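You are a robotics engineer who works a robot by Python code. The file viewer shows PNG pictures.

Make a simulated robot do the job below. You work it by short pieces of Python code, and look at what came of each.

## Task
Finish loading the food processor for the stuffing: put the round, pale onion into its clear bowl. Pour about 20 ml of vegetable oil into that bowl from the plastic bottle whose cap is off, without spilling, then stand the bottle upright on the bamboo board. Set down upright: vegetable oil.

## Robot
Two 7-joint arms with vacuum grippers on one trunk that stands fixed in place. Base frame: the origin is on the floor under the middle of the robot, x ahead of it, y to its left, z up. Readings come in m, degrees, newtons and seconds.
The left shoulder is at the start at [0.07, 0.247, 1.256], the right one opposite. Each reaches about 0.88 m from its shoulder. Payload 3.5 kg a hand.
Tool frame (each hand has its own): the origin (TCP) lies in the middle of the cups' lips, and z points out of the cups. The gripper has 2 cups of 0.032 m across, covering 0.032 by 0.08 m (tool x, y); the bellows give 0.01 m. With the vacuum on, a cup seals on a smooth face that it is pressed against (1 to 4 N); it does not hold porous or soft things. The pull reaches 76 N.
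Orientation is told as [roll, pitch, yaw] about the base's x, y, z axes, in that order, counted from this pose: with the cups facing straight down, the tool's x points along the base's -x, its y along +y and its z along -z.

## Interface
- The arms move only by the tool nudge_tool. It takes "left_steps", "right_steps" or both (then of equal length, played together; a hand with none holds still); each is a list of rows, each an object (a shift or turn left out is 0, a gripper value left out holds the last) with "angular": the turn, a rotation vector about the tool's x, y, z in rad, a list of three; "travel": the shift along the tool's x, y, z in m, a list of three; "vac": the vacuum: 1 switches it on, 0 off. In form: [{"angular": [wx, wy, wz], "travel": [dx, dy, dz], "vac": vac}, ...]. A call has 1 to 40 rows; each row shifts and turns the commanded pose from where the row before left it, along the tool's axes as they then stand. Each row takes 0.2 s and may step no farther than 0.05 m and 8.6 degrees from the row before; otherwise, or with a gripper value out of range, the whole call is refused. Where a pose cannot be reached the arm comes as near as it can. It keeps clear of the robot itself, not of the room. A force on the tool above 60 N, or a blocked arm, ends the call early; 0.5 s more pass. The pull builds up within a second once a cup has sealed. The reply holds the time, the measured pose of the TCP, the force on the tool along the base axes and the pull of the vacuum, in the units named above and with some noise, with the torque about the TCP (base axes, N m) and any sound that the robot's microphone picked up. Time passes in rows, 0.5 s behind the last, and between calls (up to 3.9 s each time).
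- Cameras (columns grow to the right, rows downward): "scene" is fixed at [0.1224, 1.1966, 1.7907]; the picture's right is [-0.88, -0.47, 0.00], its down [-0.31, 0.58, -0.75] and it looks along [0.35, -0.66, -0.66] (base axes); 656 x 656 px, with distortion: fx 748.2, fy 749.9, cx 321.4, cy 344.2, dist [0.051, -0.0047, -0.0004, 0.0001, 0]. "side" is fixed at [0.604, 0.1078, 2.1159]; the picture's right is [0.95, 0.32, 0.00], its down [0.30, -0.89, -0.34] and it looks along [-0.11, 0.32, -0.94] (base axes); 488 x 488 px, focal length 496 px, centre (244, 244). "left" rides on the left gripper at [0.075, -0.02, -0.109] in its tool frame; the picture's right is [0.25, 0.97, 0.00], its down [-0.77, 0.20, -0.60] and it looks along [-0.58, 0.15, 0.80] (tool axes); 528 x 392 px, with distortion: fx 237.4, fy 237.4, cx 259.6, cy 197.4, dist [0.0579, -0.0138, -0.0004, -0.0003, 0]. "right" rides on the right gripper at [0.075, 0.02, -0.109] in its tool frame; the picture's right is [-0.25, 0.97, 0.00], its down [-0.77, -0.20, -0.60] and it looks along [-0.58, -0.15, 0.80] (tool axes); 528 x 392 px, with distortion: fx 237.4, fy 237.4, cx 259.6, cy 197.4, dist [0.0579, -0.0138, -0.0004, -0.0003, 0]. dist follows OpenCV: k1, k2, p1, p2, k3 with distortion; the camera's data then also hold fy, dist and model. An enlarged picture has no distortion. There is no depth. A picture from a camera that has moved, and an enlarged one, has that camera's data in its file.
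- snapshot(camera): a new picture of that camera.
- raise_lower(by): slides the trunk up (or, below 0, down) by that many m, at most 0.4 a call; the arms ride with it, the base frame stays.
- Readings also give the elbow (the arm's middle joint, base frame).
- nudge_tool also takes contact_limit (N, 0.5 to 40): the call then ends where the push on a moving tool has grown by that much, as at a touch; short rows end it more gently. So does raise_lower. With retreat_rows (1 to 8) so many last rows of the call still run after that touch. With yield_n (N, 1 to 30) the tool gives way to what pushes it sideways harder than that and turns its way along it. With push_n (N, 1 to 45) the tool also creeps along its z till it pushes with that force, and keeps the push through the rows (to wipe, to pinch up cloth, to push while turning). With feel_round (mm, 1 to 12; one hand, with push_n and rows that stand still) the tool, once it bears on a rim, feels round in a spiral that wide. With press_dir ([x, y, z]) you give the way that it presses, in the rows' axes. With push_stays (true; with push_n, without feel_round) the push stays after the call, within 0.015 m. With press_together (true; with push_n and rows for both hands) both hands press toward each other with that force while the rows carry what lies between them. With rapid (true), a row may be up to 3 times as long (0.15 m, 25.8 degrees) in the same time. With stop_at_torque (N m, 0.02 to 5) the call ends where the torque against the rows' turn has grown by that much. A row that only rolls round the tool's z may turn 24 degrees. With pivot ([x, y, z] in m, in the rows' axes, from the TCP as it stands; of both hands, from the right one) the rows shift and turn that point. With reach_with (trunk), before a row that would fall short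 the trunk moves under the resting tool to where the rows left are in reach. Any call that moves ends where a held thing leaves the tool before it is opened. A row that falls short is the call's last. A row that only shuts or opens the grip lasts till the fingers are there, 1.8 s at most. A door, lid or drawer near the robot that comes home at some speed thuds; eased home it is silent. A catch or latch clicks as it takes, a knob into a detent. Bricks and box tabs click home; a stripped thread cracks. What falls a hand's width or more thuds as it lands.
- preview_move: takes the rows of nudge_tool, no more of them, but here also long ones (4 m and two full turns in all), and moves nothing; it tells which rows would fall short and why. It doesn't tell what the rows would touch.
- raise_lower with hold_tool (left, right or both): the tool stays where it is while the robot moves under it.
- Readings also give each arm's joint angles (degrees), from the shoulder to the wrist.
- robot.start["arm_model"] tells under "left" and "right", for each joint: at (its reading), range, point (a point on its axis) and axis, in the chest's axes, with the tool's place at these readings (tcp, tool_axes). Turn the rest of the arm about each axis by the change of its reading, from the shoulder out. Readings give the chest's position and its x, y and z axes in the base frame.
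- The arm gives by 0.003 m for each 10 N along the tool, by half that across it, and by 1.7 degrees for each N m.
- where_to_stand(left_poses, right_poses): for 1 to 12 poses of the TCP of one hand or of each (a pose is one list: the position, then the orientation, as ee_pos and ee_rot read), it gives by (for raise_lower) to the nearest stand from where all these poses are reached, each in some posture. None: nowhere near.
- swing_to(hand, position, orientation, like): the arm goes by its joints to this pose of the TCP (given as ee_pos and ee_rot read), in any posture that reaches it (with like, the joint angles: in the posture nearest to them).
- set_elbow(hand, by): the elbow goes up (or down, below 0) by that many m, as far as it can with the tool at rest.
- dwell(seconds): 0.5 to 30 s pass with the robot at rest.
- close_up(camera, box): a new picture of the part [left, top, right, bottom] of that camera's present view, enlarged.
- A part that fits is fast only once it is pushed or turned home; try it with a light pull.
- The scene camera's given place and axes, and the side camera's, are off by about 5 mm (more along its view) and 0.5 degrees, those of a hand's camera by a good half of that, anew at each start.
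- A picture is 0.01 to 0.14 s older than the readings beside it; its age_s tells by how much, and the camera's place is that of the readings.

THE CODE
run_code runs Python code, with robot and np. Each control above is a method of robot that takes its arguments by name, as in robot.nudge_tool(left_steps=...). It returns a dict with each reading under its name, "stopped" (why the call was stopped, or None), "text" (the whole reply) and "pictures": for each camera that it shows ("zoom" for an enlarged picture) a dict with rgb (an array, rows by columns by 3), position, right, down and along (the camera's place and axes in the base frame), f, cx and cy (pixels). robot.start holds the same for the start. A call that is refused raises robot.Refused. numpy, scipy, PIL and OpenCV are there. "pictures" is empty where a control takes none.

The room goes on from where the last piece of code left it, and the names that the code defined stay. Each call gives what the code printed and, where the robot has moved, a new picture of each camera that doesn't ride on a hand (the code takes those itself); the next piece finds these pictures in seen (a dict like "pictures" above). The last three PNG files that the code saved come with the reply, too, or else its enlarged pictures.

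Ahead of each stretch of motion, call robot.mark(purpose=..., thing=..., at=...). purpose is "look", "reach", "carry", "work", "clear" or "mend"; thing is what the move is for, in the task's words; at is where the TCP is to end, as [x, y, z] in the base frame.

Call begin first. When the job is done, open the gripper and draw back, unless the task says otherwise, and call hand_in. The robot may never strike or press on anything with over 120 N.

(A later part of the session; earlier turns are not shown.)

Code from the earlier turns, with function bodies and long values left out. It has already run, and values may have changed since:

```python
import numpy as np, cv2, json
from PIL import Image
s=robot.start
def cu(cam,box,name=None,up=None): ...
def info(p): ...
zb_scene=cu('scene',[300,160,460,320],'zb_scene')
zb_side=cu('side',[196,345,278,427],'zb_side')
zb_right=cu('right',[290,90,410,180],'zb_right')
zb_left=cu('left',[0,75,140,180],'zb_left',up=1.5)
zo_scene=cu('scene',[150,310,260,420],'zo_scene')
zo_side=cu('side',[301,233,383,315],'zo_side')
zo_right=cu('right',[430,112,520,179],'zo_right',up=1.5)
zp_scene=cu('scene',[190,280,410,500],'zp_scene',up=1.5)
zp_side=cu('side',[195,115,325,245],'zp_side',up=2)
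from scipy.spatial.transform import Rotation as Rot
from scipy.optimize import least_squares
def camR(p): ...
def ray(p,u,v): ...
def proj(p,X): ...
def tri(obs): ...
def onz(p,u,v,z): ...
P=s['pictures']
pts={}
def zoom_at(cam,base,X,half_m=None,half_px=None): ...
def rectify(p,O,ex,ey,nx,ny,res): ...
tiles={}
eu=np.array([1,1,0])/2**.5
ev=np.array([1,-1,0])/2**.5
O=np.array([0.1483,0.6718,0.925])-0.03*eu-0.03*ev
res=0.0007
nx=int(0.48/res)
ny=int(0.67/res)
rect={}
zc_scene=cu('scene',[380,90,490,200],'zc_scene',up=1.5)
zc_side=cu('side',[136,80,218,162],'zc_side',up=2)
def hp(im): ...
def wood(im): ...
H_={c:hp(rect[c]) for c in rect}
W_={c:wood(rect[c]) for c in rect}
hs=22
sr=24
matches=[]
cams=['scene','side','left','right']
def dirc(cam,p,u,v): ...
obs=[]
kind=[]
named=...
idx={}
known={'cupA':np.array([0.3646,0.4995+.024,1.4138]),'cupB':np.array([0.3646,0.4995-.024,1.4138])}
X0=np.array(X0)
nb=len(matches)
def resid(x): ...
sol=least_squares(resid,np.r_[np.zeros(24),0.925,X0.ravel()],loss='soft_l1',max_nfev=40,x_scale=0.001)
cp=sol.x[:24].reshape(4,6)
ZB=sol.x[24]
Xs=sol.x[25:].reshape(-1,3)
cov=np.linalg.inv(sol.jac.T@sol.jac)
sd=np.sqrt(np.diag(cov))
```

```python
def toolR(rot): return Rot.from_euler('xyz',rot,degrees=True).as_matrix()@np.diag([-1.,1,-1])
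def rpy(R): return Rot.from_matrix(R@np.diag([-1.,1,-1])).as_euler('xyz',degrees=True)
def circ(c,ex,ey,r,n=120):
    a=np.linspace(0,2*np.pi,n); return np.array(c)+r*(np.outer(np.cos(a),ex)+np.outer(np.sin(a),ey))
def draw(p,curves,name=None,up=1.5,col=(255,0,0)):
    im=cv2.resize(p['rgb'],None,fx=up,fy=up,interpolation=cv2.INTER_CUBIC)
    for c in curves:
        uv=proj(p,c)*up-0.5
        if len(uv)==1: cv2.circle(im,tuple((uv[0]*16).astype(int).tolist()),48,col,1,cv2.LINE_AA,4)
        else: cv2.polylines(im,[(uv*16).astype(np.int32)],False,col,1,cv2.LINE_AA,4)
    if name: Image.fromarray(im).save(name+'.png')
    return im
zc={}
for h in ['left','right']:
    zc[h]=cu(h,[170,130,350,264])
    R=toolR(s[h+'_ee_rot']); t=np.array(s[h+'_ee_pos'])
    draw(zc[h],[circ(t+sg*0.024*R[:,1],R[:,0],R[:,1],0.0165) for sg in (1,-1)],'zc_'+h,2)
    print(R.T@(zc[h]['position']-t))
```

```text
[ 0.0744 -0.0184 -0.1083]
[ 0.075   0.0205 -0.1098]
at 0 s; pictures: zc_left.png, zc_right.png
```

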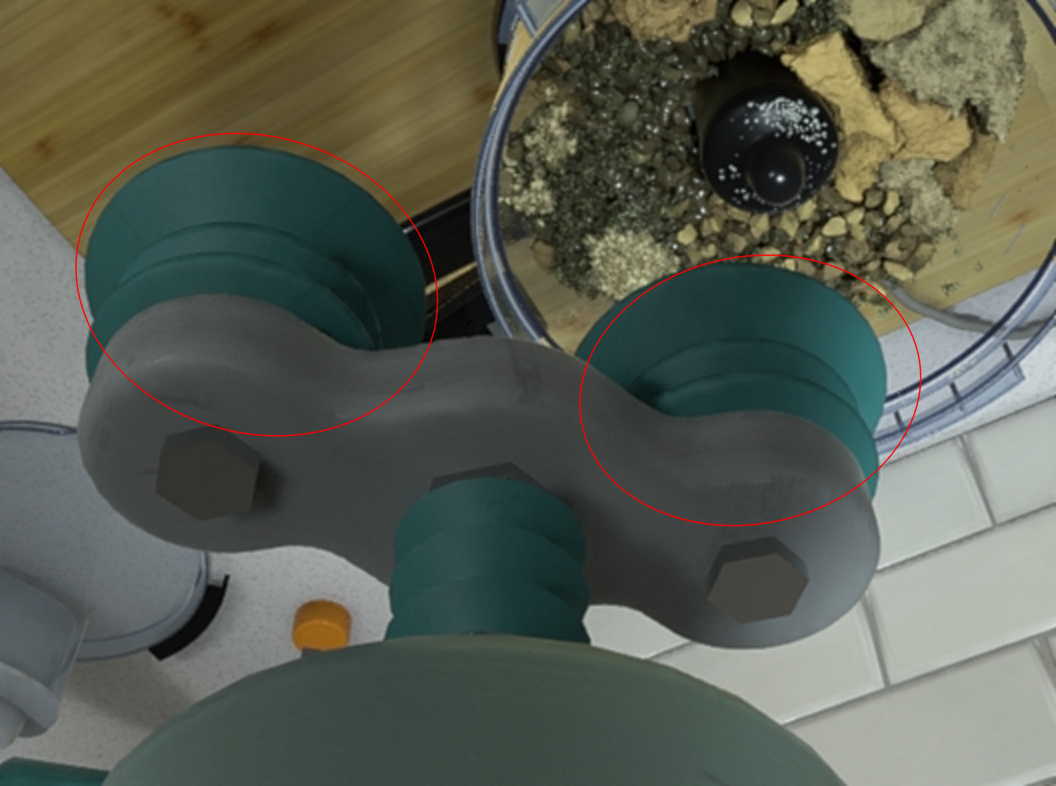

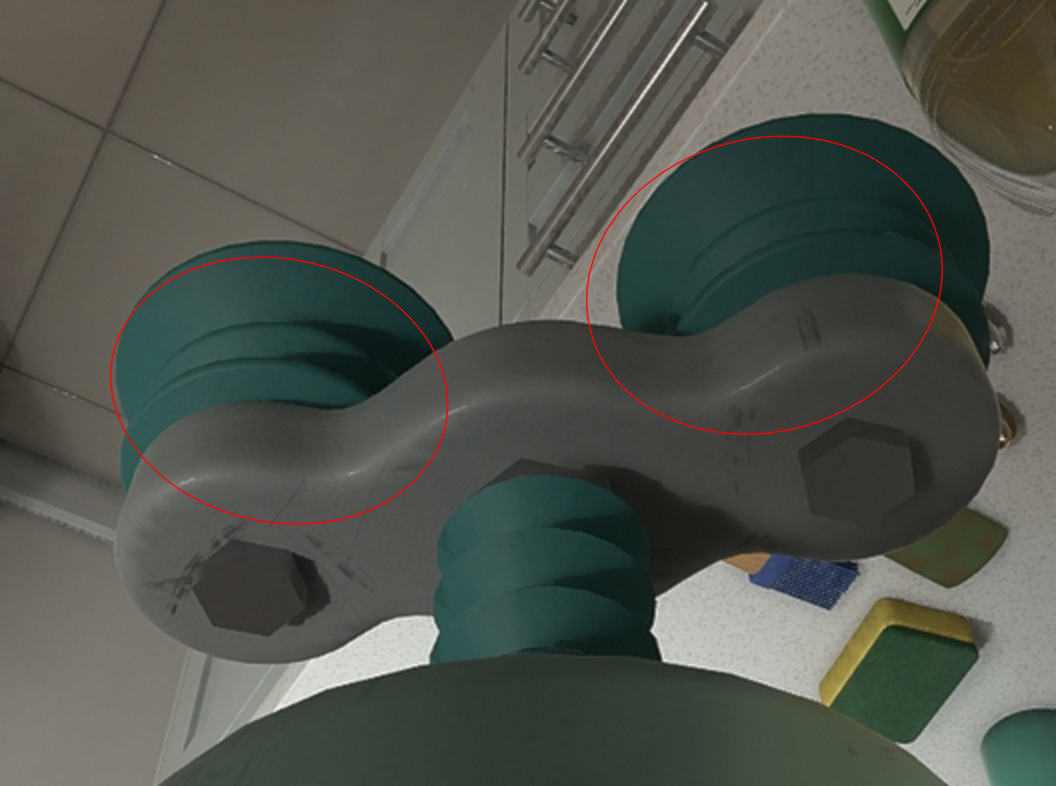

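```python
from scipy.ndimage import map_coordinates
lipobs=[]
guess={('left',-1):[(85,270),(100,220),(150,168),(236,146),(320,163),(385,211)],('left',1):[(620,302),(680,272),(740,263),(800,274),(850,307),(880,355),(887,395)],
('right',-1):[(117,370),(135,312),(185,262),(270,240),(350,255),(410,291),(445,332)],('right',1):[(617,285),(635,220),(690,156),(760,122),(830,113),(900,132),(965,185),(989,260)]}
for (h,sg),l in guess.items():
    p=zc[h]; g=p['rgb'].astype(float); teal=(g[...,1]-g[...,0])
    c=np.mean([l[0],l[-1]],0)/2+[0,15]; out=[]
    for q in l:
        q=np.array(q)/2; d=(q-c)/np.linalg.norm(q-c); ts=np.linspace(-5,5,101)
        v=map_coordinates(teal,[q[1]-.5+ts*d[1],q[0]-.5+ts*d[0]],order=1)
        th=(v[:15].mean()+v[-15:].mean())/2; k=np.where(v>th)[0].max(); q=q+ts[k]*d; out.append(round(ts[k],1))
        lipobs.append((h,sg,camR(p).T@ray(p,*q)[1]))
    print(h,sg,out)
T0={h:(toolR(s[h+'_ee_rot']),np.array(s[h+'_ee_pos'])) for h in ['left','right']}
def resid2(x):
    r=[resid(x[:-1])]; cp=x[:24].reshape(4,6); rr=[]
    for h,sg,d in lipobs:
        i=cams.index(h); Rc=Rot.from_rotvec(cp[i,3:]).as_matrix()@camR(P[h]); o=P[h]['position']+cp[i,:3]
        R,t=T0[h]; o=R.T@(o-t); dd=R.T@Rc@d; q=o+dd*(-0.0003-o[2])/dd[2]
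        rr.append((np.hypot(q[0],q[1]-sg*.024)-x[-1])/0.0002)
    return np.r_[r[0],rr]
sol2=least_squares(resid2,np.r_[sol.x,0.0165],loss='soft_l1',max_nfev=30,x_scale=0.001)
cp=sol2.x[:24].reshape(4,6); ZB=sol2.x[24]; Xs=sol2.x[25:-1].reshape(-1,3)
print(cp[:,:3]*1000,np.degrees(cp[:,3:]),ZB,sol2.cost,sol2.x[-1],sol2.fun[-len(lipobs):])
for k in idx: print(k,Xs[idx[k]])
# corrections in the camera's own axes
CORR={c:(camR(P[c]).T@cp[i,:3],camR(P[c]).T@Rot.from_rotvec(cp[i,3:]).as_matrix()@camR(P[c])) for i,c in enumerate(cams)}
def fix(p,cam):
    q=dict(p); R=camR(p); q['position']=np.array(p['position'])+R@CORR[cam][0]; R=R@CORR[cam][1]
    q['right'],q['down'],q['along']=R[:,0],R[:,1],R[:,2]; return q
PF={c:fix(P[c],c) for c in cams}
```

```text
left -1 [np.float64(-0.3), np.float64(0.8), np.float64(0.2), np.float64(-0.1), np.float64(-0.3), np.float64(0.4)]
left 1 [np.float64(0.4), np.float64(0.4), np.float64(-0.1), np.float64(0.2), np.float64(1.6), np.float64(1.0), np.float64(-0.5)]
right -1 [np.float64(0.4), np.float64(1.4), np.float64(-0.1), np.float64(-0.6), np.float64(0.1), np.float64(0.8), np.float64(1.4)]
right 1 [np.float64(-0.2), np.float64(-0.2), np.float64(-1.1), np.float64(-1.1), np.float64(-1.1), np.float64(1.2), np.float64(1.4), np.float64(-0.1)]
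[[-1.5584 -0.1845 -0.5487]
 [-2.1941 -2.595  -0.6058]
 [-4.4168  0.5494  5.2422]
 [ 3.8502 -3.3368 -4.0274]] [[ 0.0298 -0.3987  0.2232]
 [-0.0317  0.1264 -0.4652]
 [-0.0815 -0.2017  0.0449]
 [ 0.0226  0.0817 -0.0132]] 0.9292615337650267 52.75418790260194 0.016331061879322855 [-0.5899 -0.3823  0.0606  0.447   0.7077  0.3225  0.3149  0.224  -0.2558 -0.5712 -0.6317 -0.7594  0.2808  0.5646  0.3705  0.5034  0.5235  0.2853
 -0.0909  0.0425 -0.1074 -0.1655 -0.3621 -0.5251 -0.6305 -0.3834 -0.0354  0.8085]
tip [0.7195 0.5012 1.0046]
mouth [0.5632 0.1627 1.1821]
screw [0.5473 0.532  1.1561]
cupA [0.3645 0.5235 1.4138]
cupB [0.3642 0.4751 1.4137]
at 0 s; pictures: none, as the robot has not moved
```

```python
Fp_scene=fix(zp_scene,'scene');Fp_side=fix(zp_side,'side')
rimo=[(Fp_scene,u/1.5,v/1.5) for u,v in [(150,390),(175,300),(250,215),(350,168),(480,148),(600,158),(700,192),(780,255),(825,335),(833,400),(810,470),(200,515),(300,582),(400,606)]]+[(Fp_side,u/2,v/2) for u,v in [(160,380),(180,275),(500,86),(600,104),(700,160),(780,260),(812,380),(790,490),(740,570),(500,664),(400,657),(300,617),(200,520)]]
f=least_squares(lambda x:[np.linalg.norm(onz(p,u,v,x[2])[:2]-x[:2])-x[3] for p,u,v in rimo],[.47,.61,1.16,.1]); RIM=f.x; print('rim',RIM,np.abs(f.fun).max())
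Fo={'scene':fix(zo_scene,'scene'),'side':fix(zo_side,'side'),'right':fix(zo_right,'right')}
oo=[(Fo['side'],*q) for q in [(147,238),(238,154),(332,240),(240,336),(173,180),(305,180),(175,305),(305,303)]]+[(Fo['scene'],*q) for q in [(195,315),(332,443),(335,182),(220,238),(235,400),(420,207),(395,429)]]+[(Fo['right'],u/1.5,v/1.5) for u,v in [(238,335),(300,228),(435,177),(567,285),(380,432),(290,410),(530,212)]]
def ell_res(x):
    c=x[:3]; S=np.array([1,1,x[3]/x[4]]); r=[]
    for ob in oo:
        o,d=ray(*ob); o=(o-c)*S; d=d*S; d/=np.linalg.norm(d); r.append(np.linalg.norm(np.cross(o,d))-x[3])
    return r
f=least_squares(ell_res,[.72,.5,.96,.037,.033]); ON=f.x; print('onion',ON,f.fun*1000)
zp_left=cu('left',[230,100,390,219]); Fp_left=fix(zp_left,'left')
draw(Fp_left,[circ(RIM[:3],[1,0,0],[0,1,0],RIM[3])],'zp_left',2)
for k,l in {'c1':[(fix(zb_side,'side'),341,93)],'c2':[(PF['side'],405,284)],'c3':[(PF['side'],152,156)],'c4':[(PF['side'],287,98)]}.items():
    X=onz(*l[0],ZB); print(k,X,X@eu,X@ev)
print('bowl uv',RIM[:3]@eu,RIM[:3]@ev,'onion uv',ON[:3]@eu,ON[:3]@ev,'bottle',Xs[idx['mouth']]@eu,Xs[idx['mouth']]@ev)
```

```text
rim [0.4714 0.612  1.1626 0.0944] 0.0016730241711299526
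onion [0.72   0.4956 0.9579 0.0368 0.0347] [ 0.2132 -0.3111  0.2823  0.9442 -0.0141  0.3669 -0.5103 -1.3369  0.6351  0.4147 -0.2603  0.4153 -0.4817  0.7274  0.6557  0.5237 -1.3784  0.5232
 -0.4551 -0.3441 -0.1022 -0.5077]
c1 [0.5791 0.2372 0.9293] 0.577194303548029 0.24179964638282697
c2 [0.8789 0.5283 0.9293] 0.9950412318811135 0.24785277824027996
c3 [0.1543 0.6703 0.9293] 0.5830899053264822 -0.3648215597817996
c4 [0.4501 0.961  0.9293] 0.9977789926291596 -0.36126398670345555
bowl uv 0.7660162575165069 -0.09941669630356087 onion uv 0.8595495377018647 0.1586366503969507 bottle 0.5132839484197627 0.2831793116144315
at 0 s; pictures: zp_left.png
```

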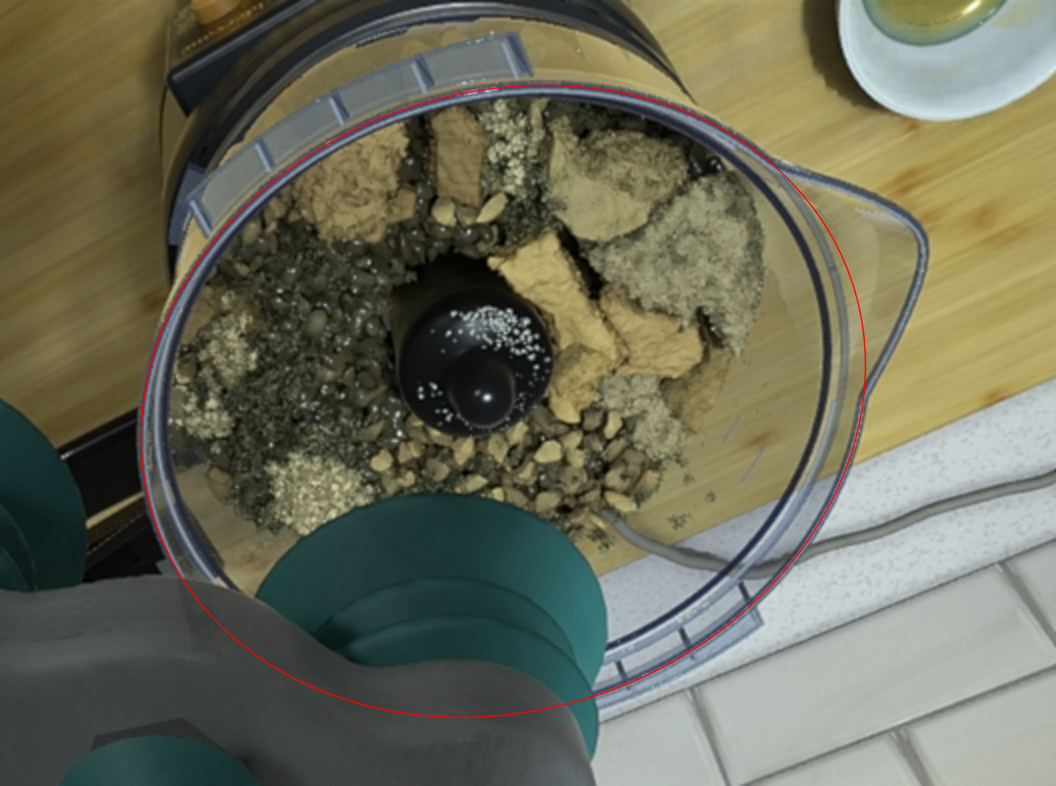

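```python
ex,ey,ez=np.eye(3)
n=200; rs=0.001
zs=np.arange(1.05,1.15,0.001); sc=[]
def nz(im):
    g=np.log(im[...,1].astype(np.float32)+15); g=cv2.GaussianBlur(g,(0,0),0.7); return g-cv2.GaussianBlur(g,(0,0),4)
def blur(p): 
    q=dict(p); q['rgb']=cv2.GaussianBlur(p['rgb'],(0,0),0.8); return q
B3=[blur(p) for p in (Fp_scene,Fp_side,Fp_left)]
for z in zs:
    Oo=np.array([RIM[0]-.1,RIM[1]+.1,z]); a=[nz(rectify(p,Oo,ex,-ey,n,n,rs)) for p in B3]
    G=lambda x:cv2.GaussianBlur(x,(0,0),4)
    sc.append(sum(w*G(a[i]*a[j])/np.sqrt(G(a[i]**2)*G(a[j]**2)+1e-6) for i,j,w in [(0,1,.5),(1,2,1),(0,2,.5)]))
sc=np.array(sc); Zm=zs[sc.argmax(0)]
for r in (0.04,0.055,0.07):
    print(r,[ (a,round(Zm[int(100-1000*r*np.sin(np.radians(a))),int(100+1000*r*np.cos(np.radians(a)))],3).item()) for a in range(0,360,30)])
print('hub',[round(Zm[int(100-16*np.sin(np.radians(a))),int(100+16*np.cos(np.radians(a)))],3).item() for a in range(0,360,30)])
cm=cv2.applyColorMap(((Zm-1.05)/0.1*255).astype(np.uint8),cv2.COLORMAP_JET)[...,::-1]
Image.fromarray(np.hstack([cm,rectify(Fp_left,np.array([RIM[0]-.1,RIM[1]+.1,1.09]),ex,-ey,n,n,rs)])).resize((1200,600)).save('depth.png')
print(tri([(Fp_scene,494/1.5,428/1.5),(Fp_side,482/2,405/2),(Fp_left,483/2,396/2)]))
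hub=tri([(Fp_scene,496/1.5,476/1.5),(Fp_side,481/2,437/2),(Fp_left,476/2,362/2)])[0]; print(hub)
print(np.linalg.norm(onz(Fp_side,553/2,437/2,hub[2])-hub))
draw(Fp_scene,[circ([*RIM[:2],1.148],ex,ey,0.088),circ([*RIM[:2],1.085],ex,ey,0.085),circ([*RIM[:2],hub[2]],ex,ey,0.0215)],'a')
```

```text
0.04 [(0, 1.112), (30, 1.111), (60, 1.114), (90, 1.111), (120, 1.118), (150, 1.116), (180, 1.116), (210, 1.106), (240, 1.107), (270, 1.102), (300, 1.101), (330, 1.114)]
0.055 [(0, 1.149), (30, 1.11), (60, 1.111), (90, 1.103), (120, 1.116), (150, 1.117), (180, 1.115), (210, 1.105), (240, 1.111), (270, 1.102), (300, 1.109), (330, 1.116)]
0.07 [(0, 1.075), (30, 1.053), (60, 1.108), (90, 1.102), (120, 1.113), (150, 1.099), (180, 1.106), (210, 1.14), (240, 1.113), (270, 1.06), (300, 1.115), (330, 1.119)]
hub [1.122, 1.126, 1.079, 1.125, 1.125, 1.124, 1.124, 1.125, 1.114, 1.112, 1.126, 1.081]
(array([0.4706, 0.6121, 1.1383]), [np.float64(0.3), np.float64(0.8), np.float64(1.0)])
[0.4705 0.6122 1.119 ]
0.021978932139219844
at 0 s; pictures: depth.png, a.png
```

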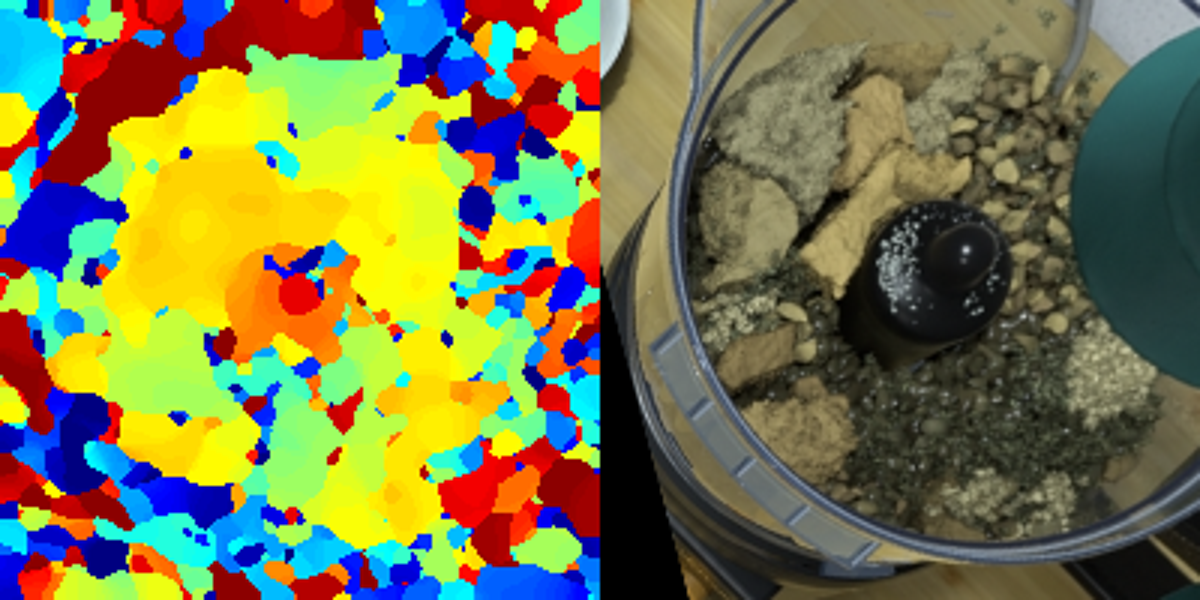

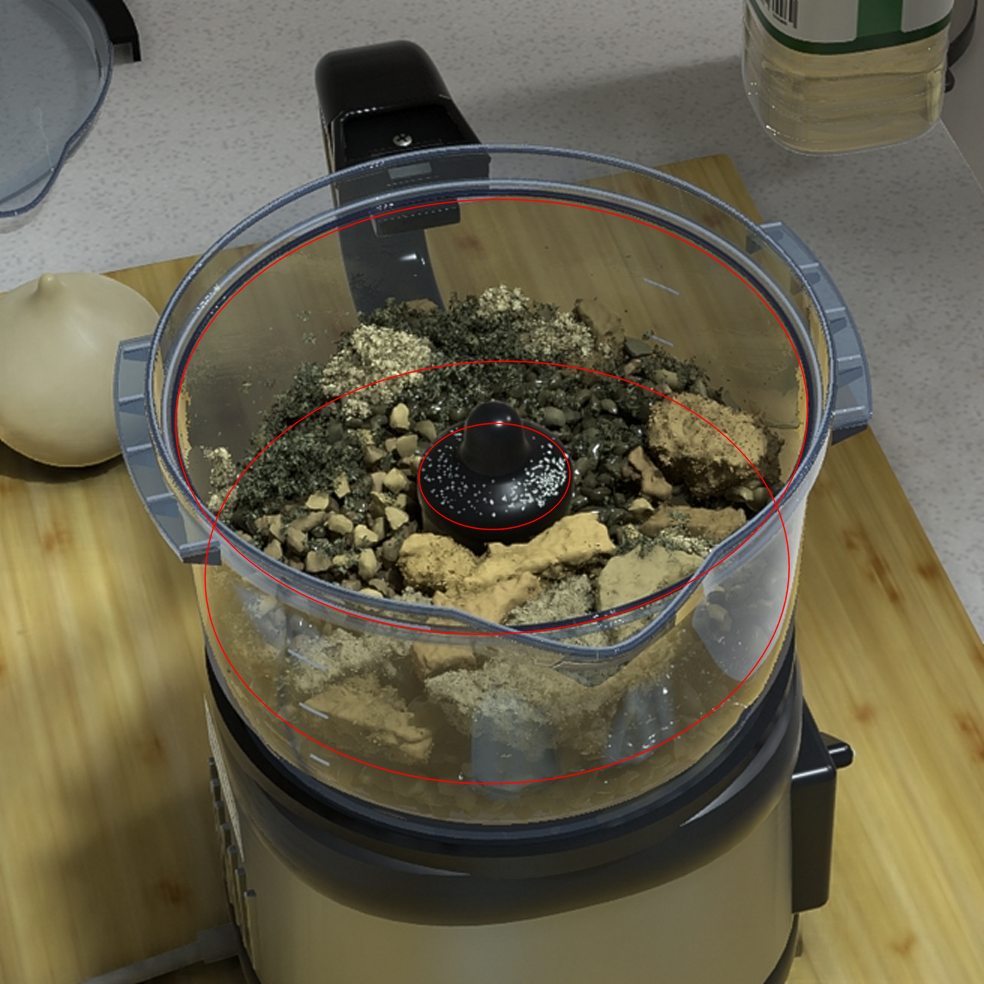

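```python
Fb={'scene':fix(zb_scene,'scene'),'side':fix(zb_side,'side'),'right':fix(zb_right,'right'),'left':fix(zb_left,'left')}
MO=Xs[idx['mouth']].copy()
L=lambda l:[(Fb['left'],u/1.5,v/1.5) for u,v in l]; S_=lambda l:[(Fb['scene'],u,v) for u,v in l]; R_=lambda l:[(Fb['right'],u,v) for u,v in l]; D_=lambda l:[(Fb['side'],u,v) for u,v in l]
groups={
'labtop':S_([(240,358),(262,375),(300,383),(340,385),(380,383),(415,375)])+L([(365,160),(420,178),(465,212),(505,256),(533,298),(541,330)])+R_([(160,205),(175,170),(200,138),(230,116),(260,110)]),
'labbot':S_([(236,496),(255,521),(285,538),(330,537),(380,529),(410,518)])+L([(490,101),(530,115),(575,150),(612,193),(636,235)])+R_([(125,155),(140,120),(165,88),(195,65),(220,62)]),
'oil':S_([(262,258),(300,247),(350,243),(390,248),(420,275),(432,305),(415,330),(370,342),(320,346)])+L([(233,265),(255,315),(300,362),(350,402),(400,422),(440,412)])+R_([(215,288),(250,304),(285,292),(325,260),(350,225)]),
'out':D_([(106,212),(122,168),(160,143),(205,119),(255,105),(300,118),(330,165),(355,218),(367,265),(352,310),(300,347),(215,378),(175,368),(145,330),(120,275)])}
def sup_r(q,a,nn,yaw):
    c,s_=np.cos(yaw),np.sin(yaw); x=c*q[0]+s_*q[1]; y=-s_*q[0]+c*q[1]
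    return (abs(x)**nn+abs(y)**nn)**(1/nn)-a
def bres(x):
    cx,cy,a,nn,yaw,zt,zb,zo,zs_,ai=x; r=[]
    for k,z,aa in [('labtop',zt,a),('labbot',zb,a),('oil',zo,ai),('out',zs_,a)]:
        for ob in groups[k]: r.append(sup_r(onz(*ob,z)[:2]-[cx,cy],aa,nn,yaw))
    return np.array(r)*1000
f=least_squares(bres,[*MO[:2],.04,4,np.radians(42),1.04,.97,1.08,1.1,.039],loss='soft_l1',f_scale=.5); BF=f.x; print(BF,np.degrees(BF[4]),f.fun.round(1))
def supc(z,a=None,nn=None,c=None,yaw=None):
    a=BF[2] if a is None else a; nn=BF[3] if nn is None else nn; c=BF[:2] if c is None else c; yaw=BF[4] if yaw is None else yaw
    t=np.linspace(0,2*np.pi,160); r=a/(abs(np.cos(t))**nn+abs(np.sin(t))**nn)**(1/nn)
    return np.stack([c[0]+r*np.cos(t+yaw),c[1]+r*np.sin(t+yaw),z+0*t],1)
cv_=[supc(BF[5]),supc(BF[6]),supc(BF[7],BF[9]),supc(0.92),circ(MO,ex,ey,0.0152)]
draw(Fb['scene'],cv_,'a',1.5);draw(Fb['left'],cv_,'b',2);draw(Fb['right'],cv_,'c',2);
```

```text
[0.5624 0.1636 0.0417 2.8657 0.7288 1.0461 0.968  1.0668 1.0656 0.0388] 41.75514585921802 [ 3.2  0.1 -4.5 -3.6 -1.  -0.1  0.4  0.7  1.6  1.1  0.3 -0.1 -0.7  1.6  2.7  1.6 -0.2  1.1  0.3  1.5 -0.3 -0.4 -0.3 -0.  -0.8 -0.1 -0.1 -0.3  0.5
  0.9  1.4  0.7 -0.8 -0.7  0.2 -0.6  0.6  0.1 -0.5 -0.1  0.4 -0.1 -0.5 -0.2  0.2  0.2  0.8 -0.5 -0.1  1.5  0.   0.8 -0.7 -0.2  0.5 -0.9  0.   0.6
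  0.6 -1.6 -1.  -0.  -0.2 -1.1 -0.3 -0.1 -1.3 -1.1]
at 0 s; pictures: a.png, b.png, c.png
```

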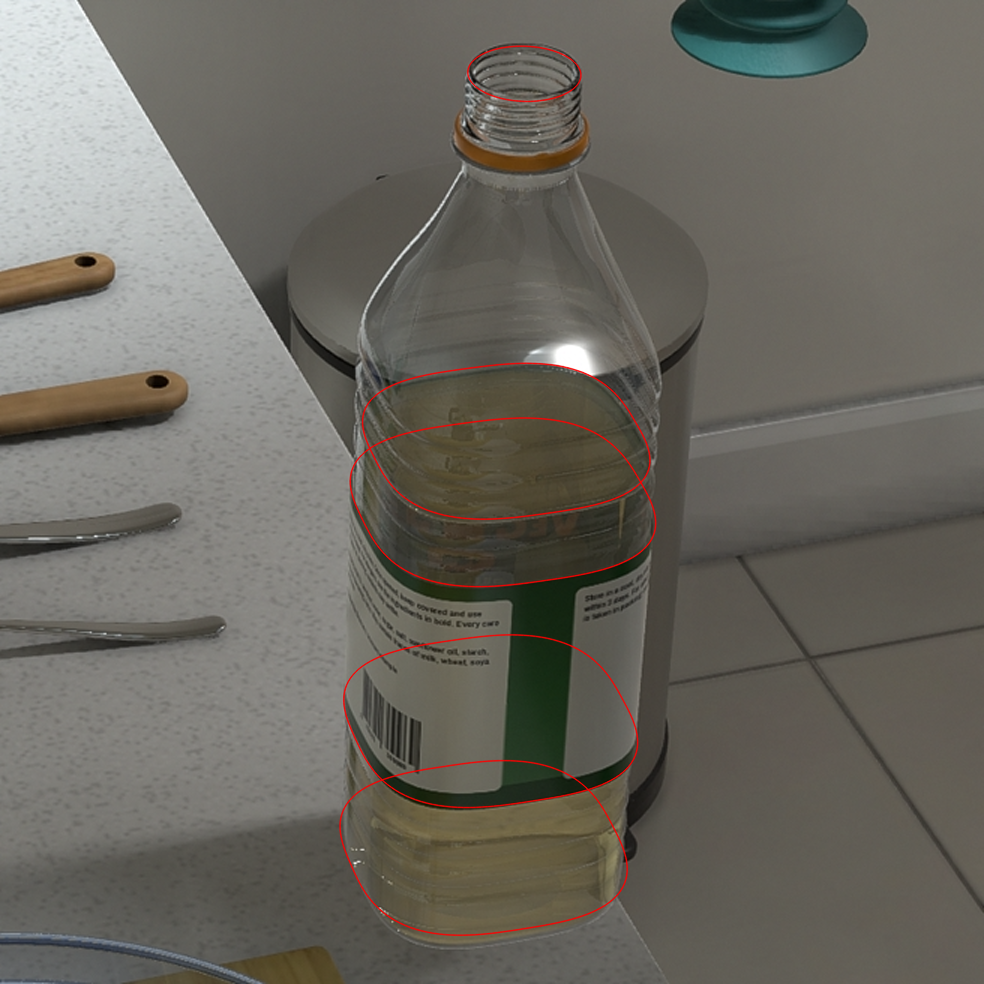

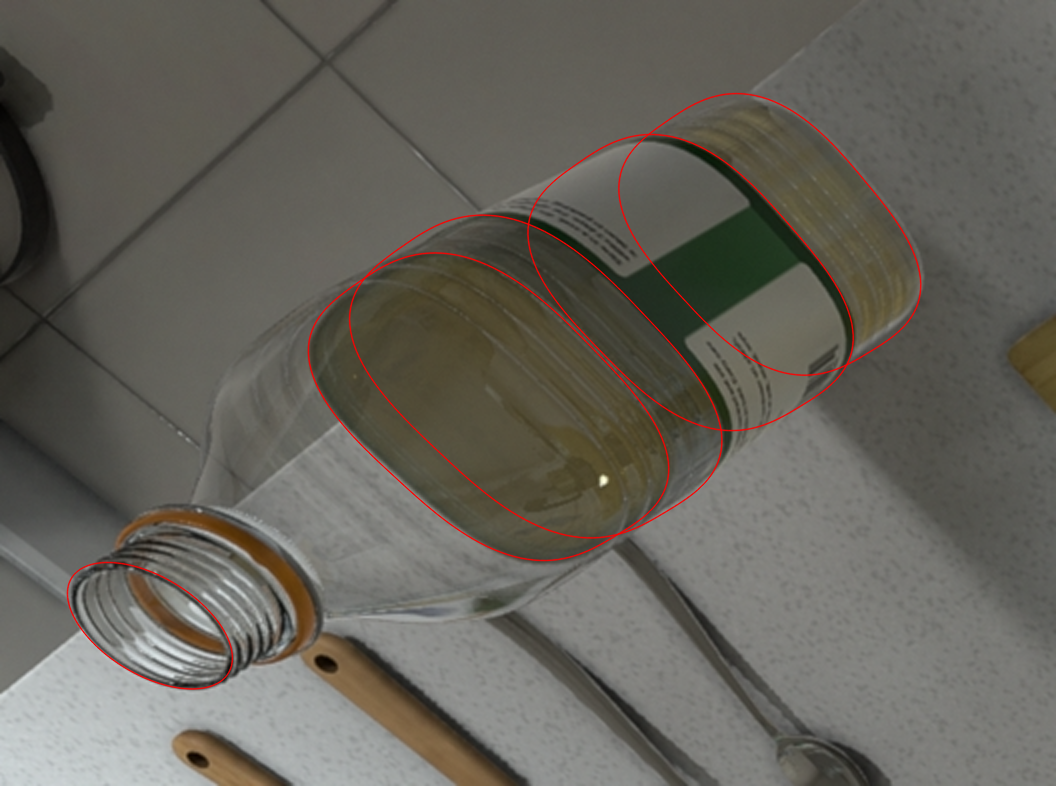

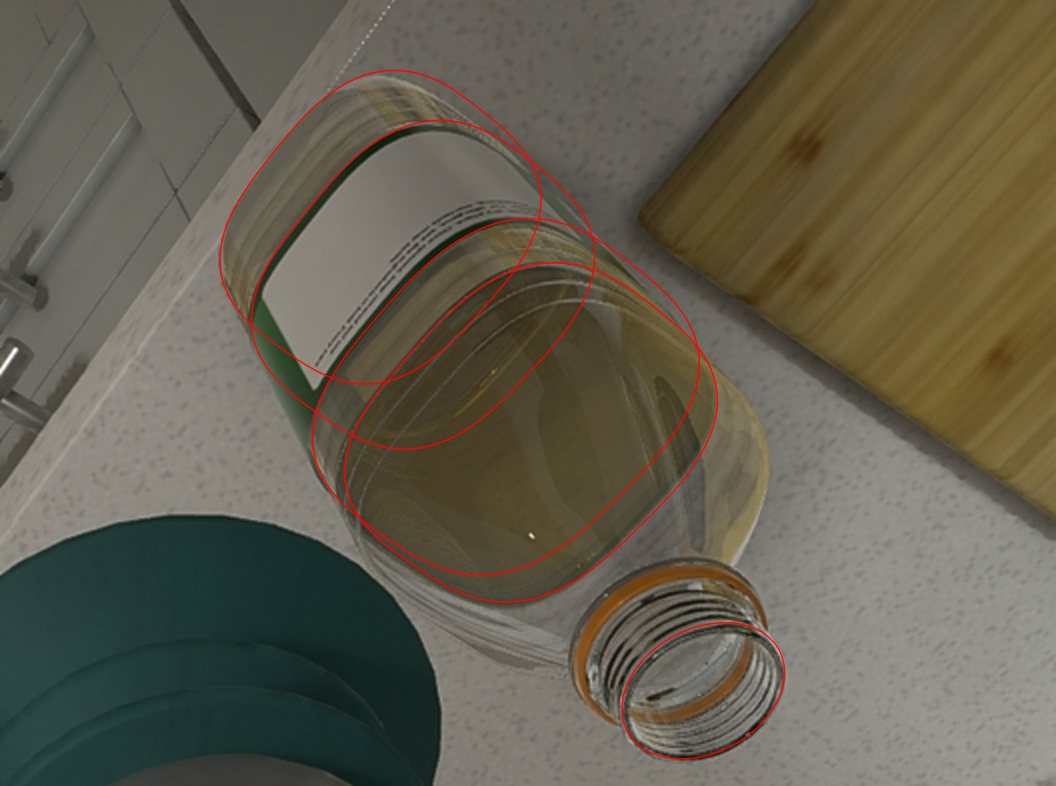

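```python
L2=lambda l:[(Fb['left'],u/2,v/2) for u,v in l]; S2=lambda l:[(Fb['scene'],u/1.5,v/1.5) for u,v in l]; R2=lambda l:[(Fb['right'],u/2,v/2) for u,v in l]
# white panel corners
for nme,l in {'A top':S2([(577,591)])+L2([(627,278)]),'A bot':S2([(565,779)])+L2([(752,205)]),'B top':S2([(513,601)])+L2([(684,338)]),'B bot':S2([(502,790)])+L2([(806,262)])}.items():
    X,e=tri(l); q=X[:2]-MO[:2]; print(nme,X,e,Rot.from_euler('z',-42,degrees=True).apply([*q,0]))
# counter height by plane sweep
Fz=[fix(zoom_at(c,P[c],[0.66,0.2,0.91],half_m=0.07),c) for c in ('side','right','left')]
best=[]
for z in np.arange(0.895,0.925,0.001):
    a=[nz(rectify(p,np.array([0.63,0.24,z]),ex,-ey,70,70,0.001)) for p in Fz]
    best.append((round(z,3).item(),round(np.corrcoef(a[0].ravel(),a[1].ravel())[0,1],2).item(),round(np.corrcoef(a[0].ravel(),a[2].ravel())[0,1],2).item()))
print(best)
AM=s['arm_model']
def fk(h,q,chest=None,full=False):
    m=AM[h]; R=np.eye(3); t=np.zeros(3); ptsj=[]; axs=[]
    for i in range(7):
        p=np.array(m['point'][i]); a=np.array(m['axis'][i]); a=a/np.linalg.norm(a)
        ptsj.append(R@p+t); axs.append(R@a)
        Ri=Rot.from_rotvec(a*np.radians(q[i]-m['at'][i])).as_matrix()
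        t=t+R@(p-Ri@p); R=R@Ri
    c=np.array(s['chest position'] if chest is None else chest)
    T=R@np.array(m['tcp'])+t+c; RT=R@np.array(m['tool_axes']).T
    return (T,RT,np.array(ptsj)+c,np.array(axs)) if full else (T,RT)
def ik(h,T,RT,q0,chest=None,it=80,center=0.0):
    q=np.array(q0,float); rg=np.array(AM[h]['range'])
    for k in range(it):
        t,R,pj,ax=fk(h,q,chest,True); e=np.r_[T-t,0.25*Rot.from_matrix(RT@R.T).as_rotvec()]
        if np.linalg.norm(e)<2e-5 and (k>2 or not center): break
        J=np.vstack([np.cross(ax,t-pj).T,0.25*ax.T]); w=np.ones(7)
        for _ in range(3):
            Jw=J*w; Ji=Jw.T@np.linalg.inv(Jw@Jw.T+2e-4*np.eye(6)); dq=np.degrees(Ji@e)
            if center and k<2:
                x=(q-rg.mean(1))/(rg[:,1]-rg[:,0])*2; dq+=w*((np.eye(7)-Ji@Jw)@(-center*x**3))
            bad=((q+dq<rg[:,0])|(q+dq>rg[:,1]))&(w>0)
            if not bad.any(): break
            w[bad]=0
        q=np.clip(q+dq*min(1,15/max(1e-9,np.abs(dq).max())),rg[:,0],rg[:,1])
    return q,np.linalg.norm(e)
print(fk('left',s['left_joint angles'])[0])
draw(Fb['side'],[supc(1.09,0.0400,3.3,MO[:2],np.radians(42)),circ(MO,ex,ey,0.0152),circ(MO,ex,ey,0.0135)],'a',2);
```

```text
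A top [0.5272 0.1886 1.0412] [np.float64(0.1), np.float64(0.1)] [-0.0094  0.0433  0.    ]
A bot [0.5277 0.1874 0.974 ] [np.float64(0.4), np.float64(0.4)] [-0.0098  0.0421  0.    ]
B top [0.5415 0.2003 1.0402] [np.float64(0.1), np.float64(0.1)] [0.009  0.0424 0.    ]
B bot [0.5415 0.2012 0.9742] [np.float64(0.2), np.float64(0.2)] [0.0096 0.0431 0.    ]
[(0.895, 0.02, -0.01), (0.896, 0.01, 0.01), (0.897, 0.01, 0.03), (0.898, 0.01, 0.05), (0.899, 0.01, 0.07), (0.9, 0.01, 0.1), (0.901, 0.01, 0.14), (0.902, 0.01, 0.18), (0.903, 0.01, 0.23), (0.904, 0.02, 0.27), (0.905, 0.03, 0.34), (0.906, 0.04, 0.47), (0.907, 0.05, 0.67), (0.908, 0.05, 0.88), (0.909, 0.06, 0.97), (0.91, 0.06, 0.87), (0.911, 0.05, 0.65), (0.912, 0.04, 0.44), (0.913, 0.01, 0.3), (0.914, -0.01, 0.23), (0.915, -0.01, 0.18), (0.916, -0.01, 0.15), (0.917, -0.0, 0.12), (0.918, 0.01, 0.09), (0.919, 0.02, 0.05), (0.92, 0.03, 0.01), (0.921, 0.03, -0.02), (0.922, 0.03, -0.06), (0.923, 0.02, -0.07), (0.924, 0.02, -0.09), (0.925, 0.01, -0.09)]
[0.3636 0.5    1.4142]
at 0 s; pictures: a.png
```

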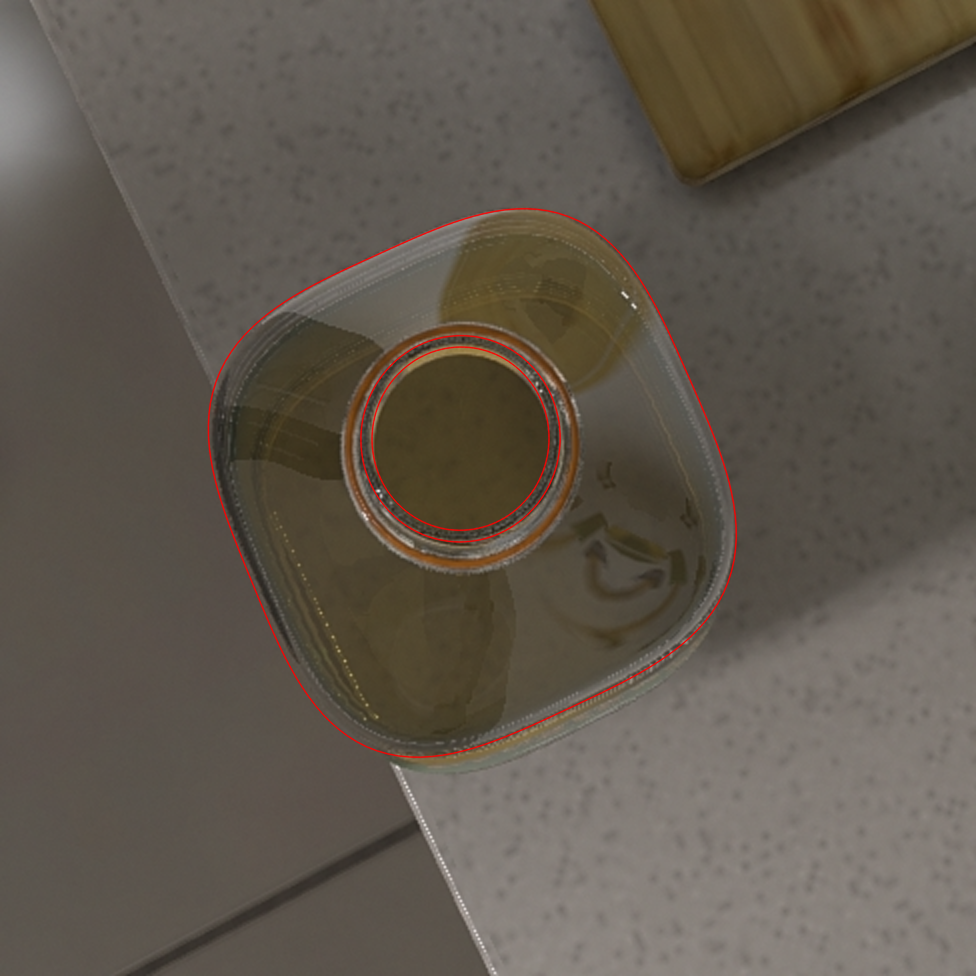

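```python
ZC=0.909
groups['labtop']=S2([(370,545),(400,571),(440,584),(480,586),(540,582),(600,571),(635,557)])+L2([(500,213),(560,237),(620,282),(673,341),(710,397)])+R2([(335,372),(365,318),(405,270),(460,232),(520,220)])
groups['out']=[(Fb['side'],u/2,v/2) for u,v in [(212,430),(235,345),(320,283),(410,240),(520,209),(600,235),(655,320),(700,425),(732,530),(705,615),(330,715),(283,635),(240,545)]]
def sup_r(q,a,b,nn,yaw):
    c,s_=np.cos(yaw),np.sin(yaw); x=c*q[0]+s_*q[1]; y=-s_*q[0]+c*q[1]
    return ((abs(x/a)**nn+abs(y/b)**nn)**(1/nn)-1)*0.04
def bres(x):
    cx,cy,a,nn,yaw,zt,zb,zo,ko,ki,b=x; r=[]
    for k,z,kk in [('labtop',zt,1),('labbot',zb,1),('oil',zo,ki),('out',1.095,ko)]:
        for ob in groups[k]: r.append(sup_r(onz(*ob,z)[:2]-[cx,cy],a*kk,b*kk,nn,yaw))
    return np.array(r)*1000
f=least_squares(bres,[*MO[:2],.039,3.3,np.radians(42),1.046,.968,1.067,1,.97,.043],loss='soft_l1',f_scale=.5); BF=f.x; print(BF,np.degrees(BF[4]),f.fun.round(1))
def supc(z,k=1,a=None,b=None,nn=None):
    a=BF[2]*k if a is None else a; b=BF[10]*k if b is None else b; nn=BF[3] if nn is None else nn; c=BF[:2]; yaw=BF[4]
    t=np.linspace(0,2*np.pi,160); r=1/(abs(np.cos(t)/a)**nn+abs(np.sin(t)/b)**nn)**(1/nn)
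    return np.stack([c[0]+r*np.cos(t+yaw),c[1]+r*np.sin(t+yaw),z+0*t],1)
cv_=[supc(BF[5]),supc(BF[6]),supc(BF[7],BF[9]),supc(0.918),circ(MO,ex,ey,0.0152),supc(1.095)]
draw(Fb['scene'],cv_,'a',1.5);draw(Fb['left'],cv_,'b',2);draw(Fb['right'],cv_,'c',2);
```

```text
[0.5631 0.163  0.0429 2.8683 0.7311 1.0457 0.9683 1.0661 0.9334 0.9103 0.0426] 41.8884730762873 [ 0.4  0.1 -0.4 -0.8 -0.1 -0.1 -0.2  0.2  0.5  1.5  0.8 -0.2 -1.3  0.9  1.5  0.6 -0.6 -0.  -0.4  1.5  0.1  0.  -0.2 -0.5 -0.8  0.2  0.1 -0.4 -0.8
 -0.1  0.4  0.2 -0.9 -0.8  0.5 -0.3  0.9  0.4 -0.3  0.1  0.5 -0.2 -0.6 -0.4  0.1  0.1  0.5 -0.8 -0.8  1.1 -0.1  1.  -0.3  0.2  0.9 -0.5 -0.5  0.5
  0.5 -1.4 -1.7  0.3  0.8  0.5 -1.2 -0.5]
at 0 s; pictures: a.png, b.png, c.png
```

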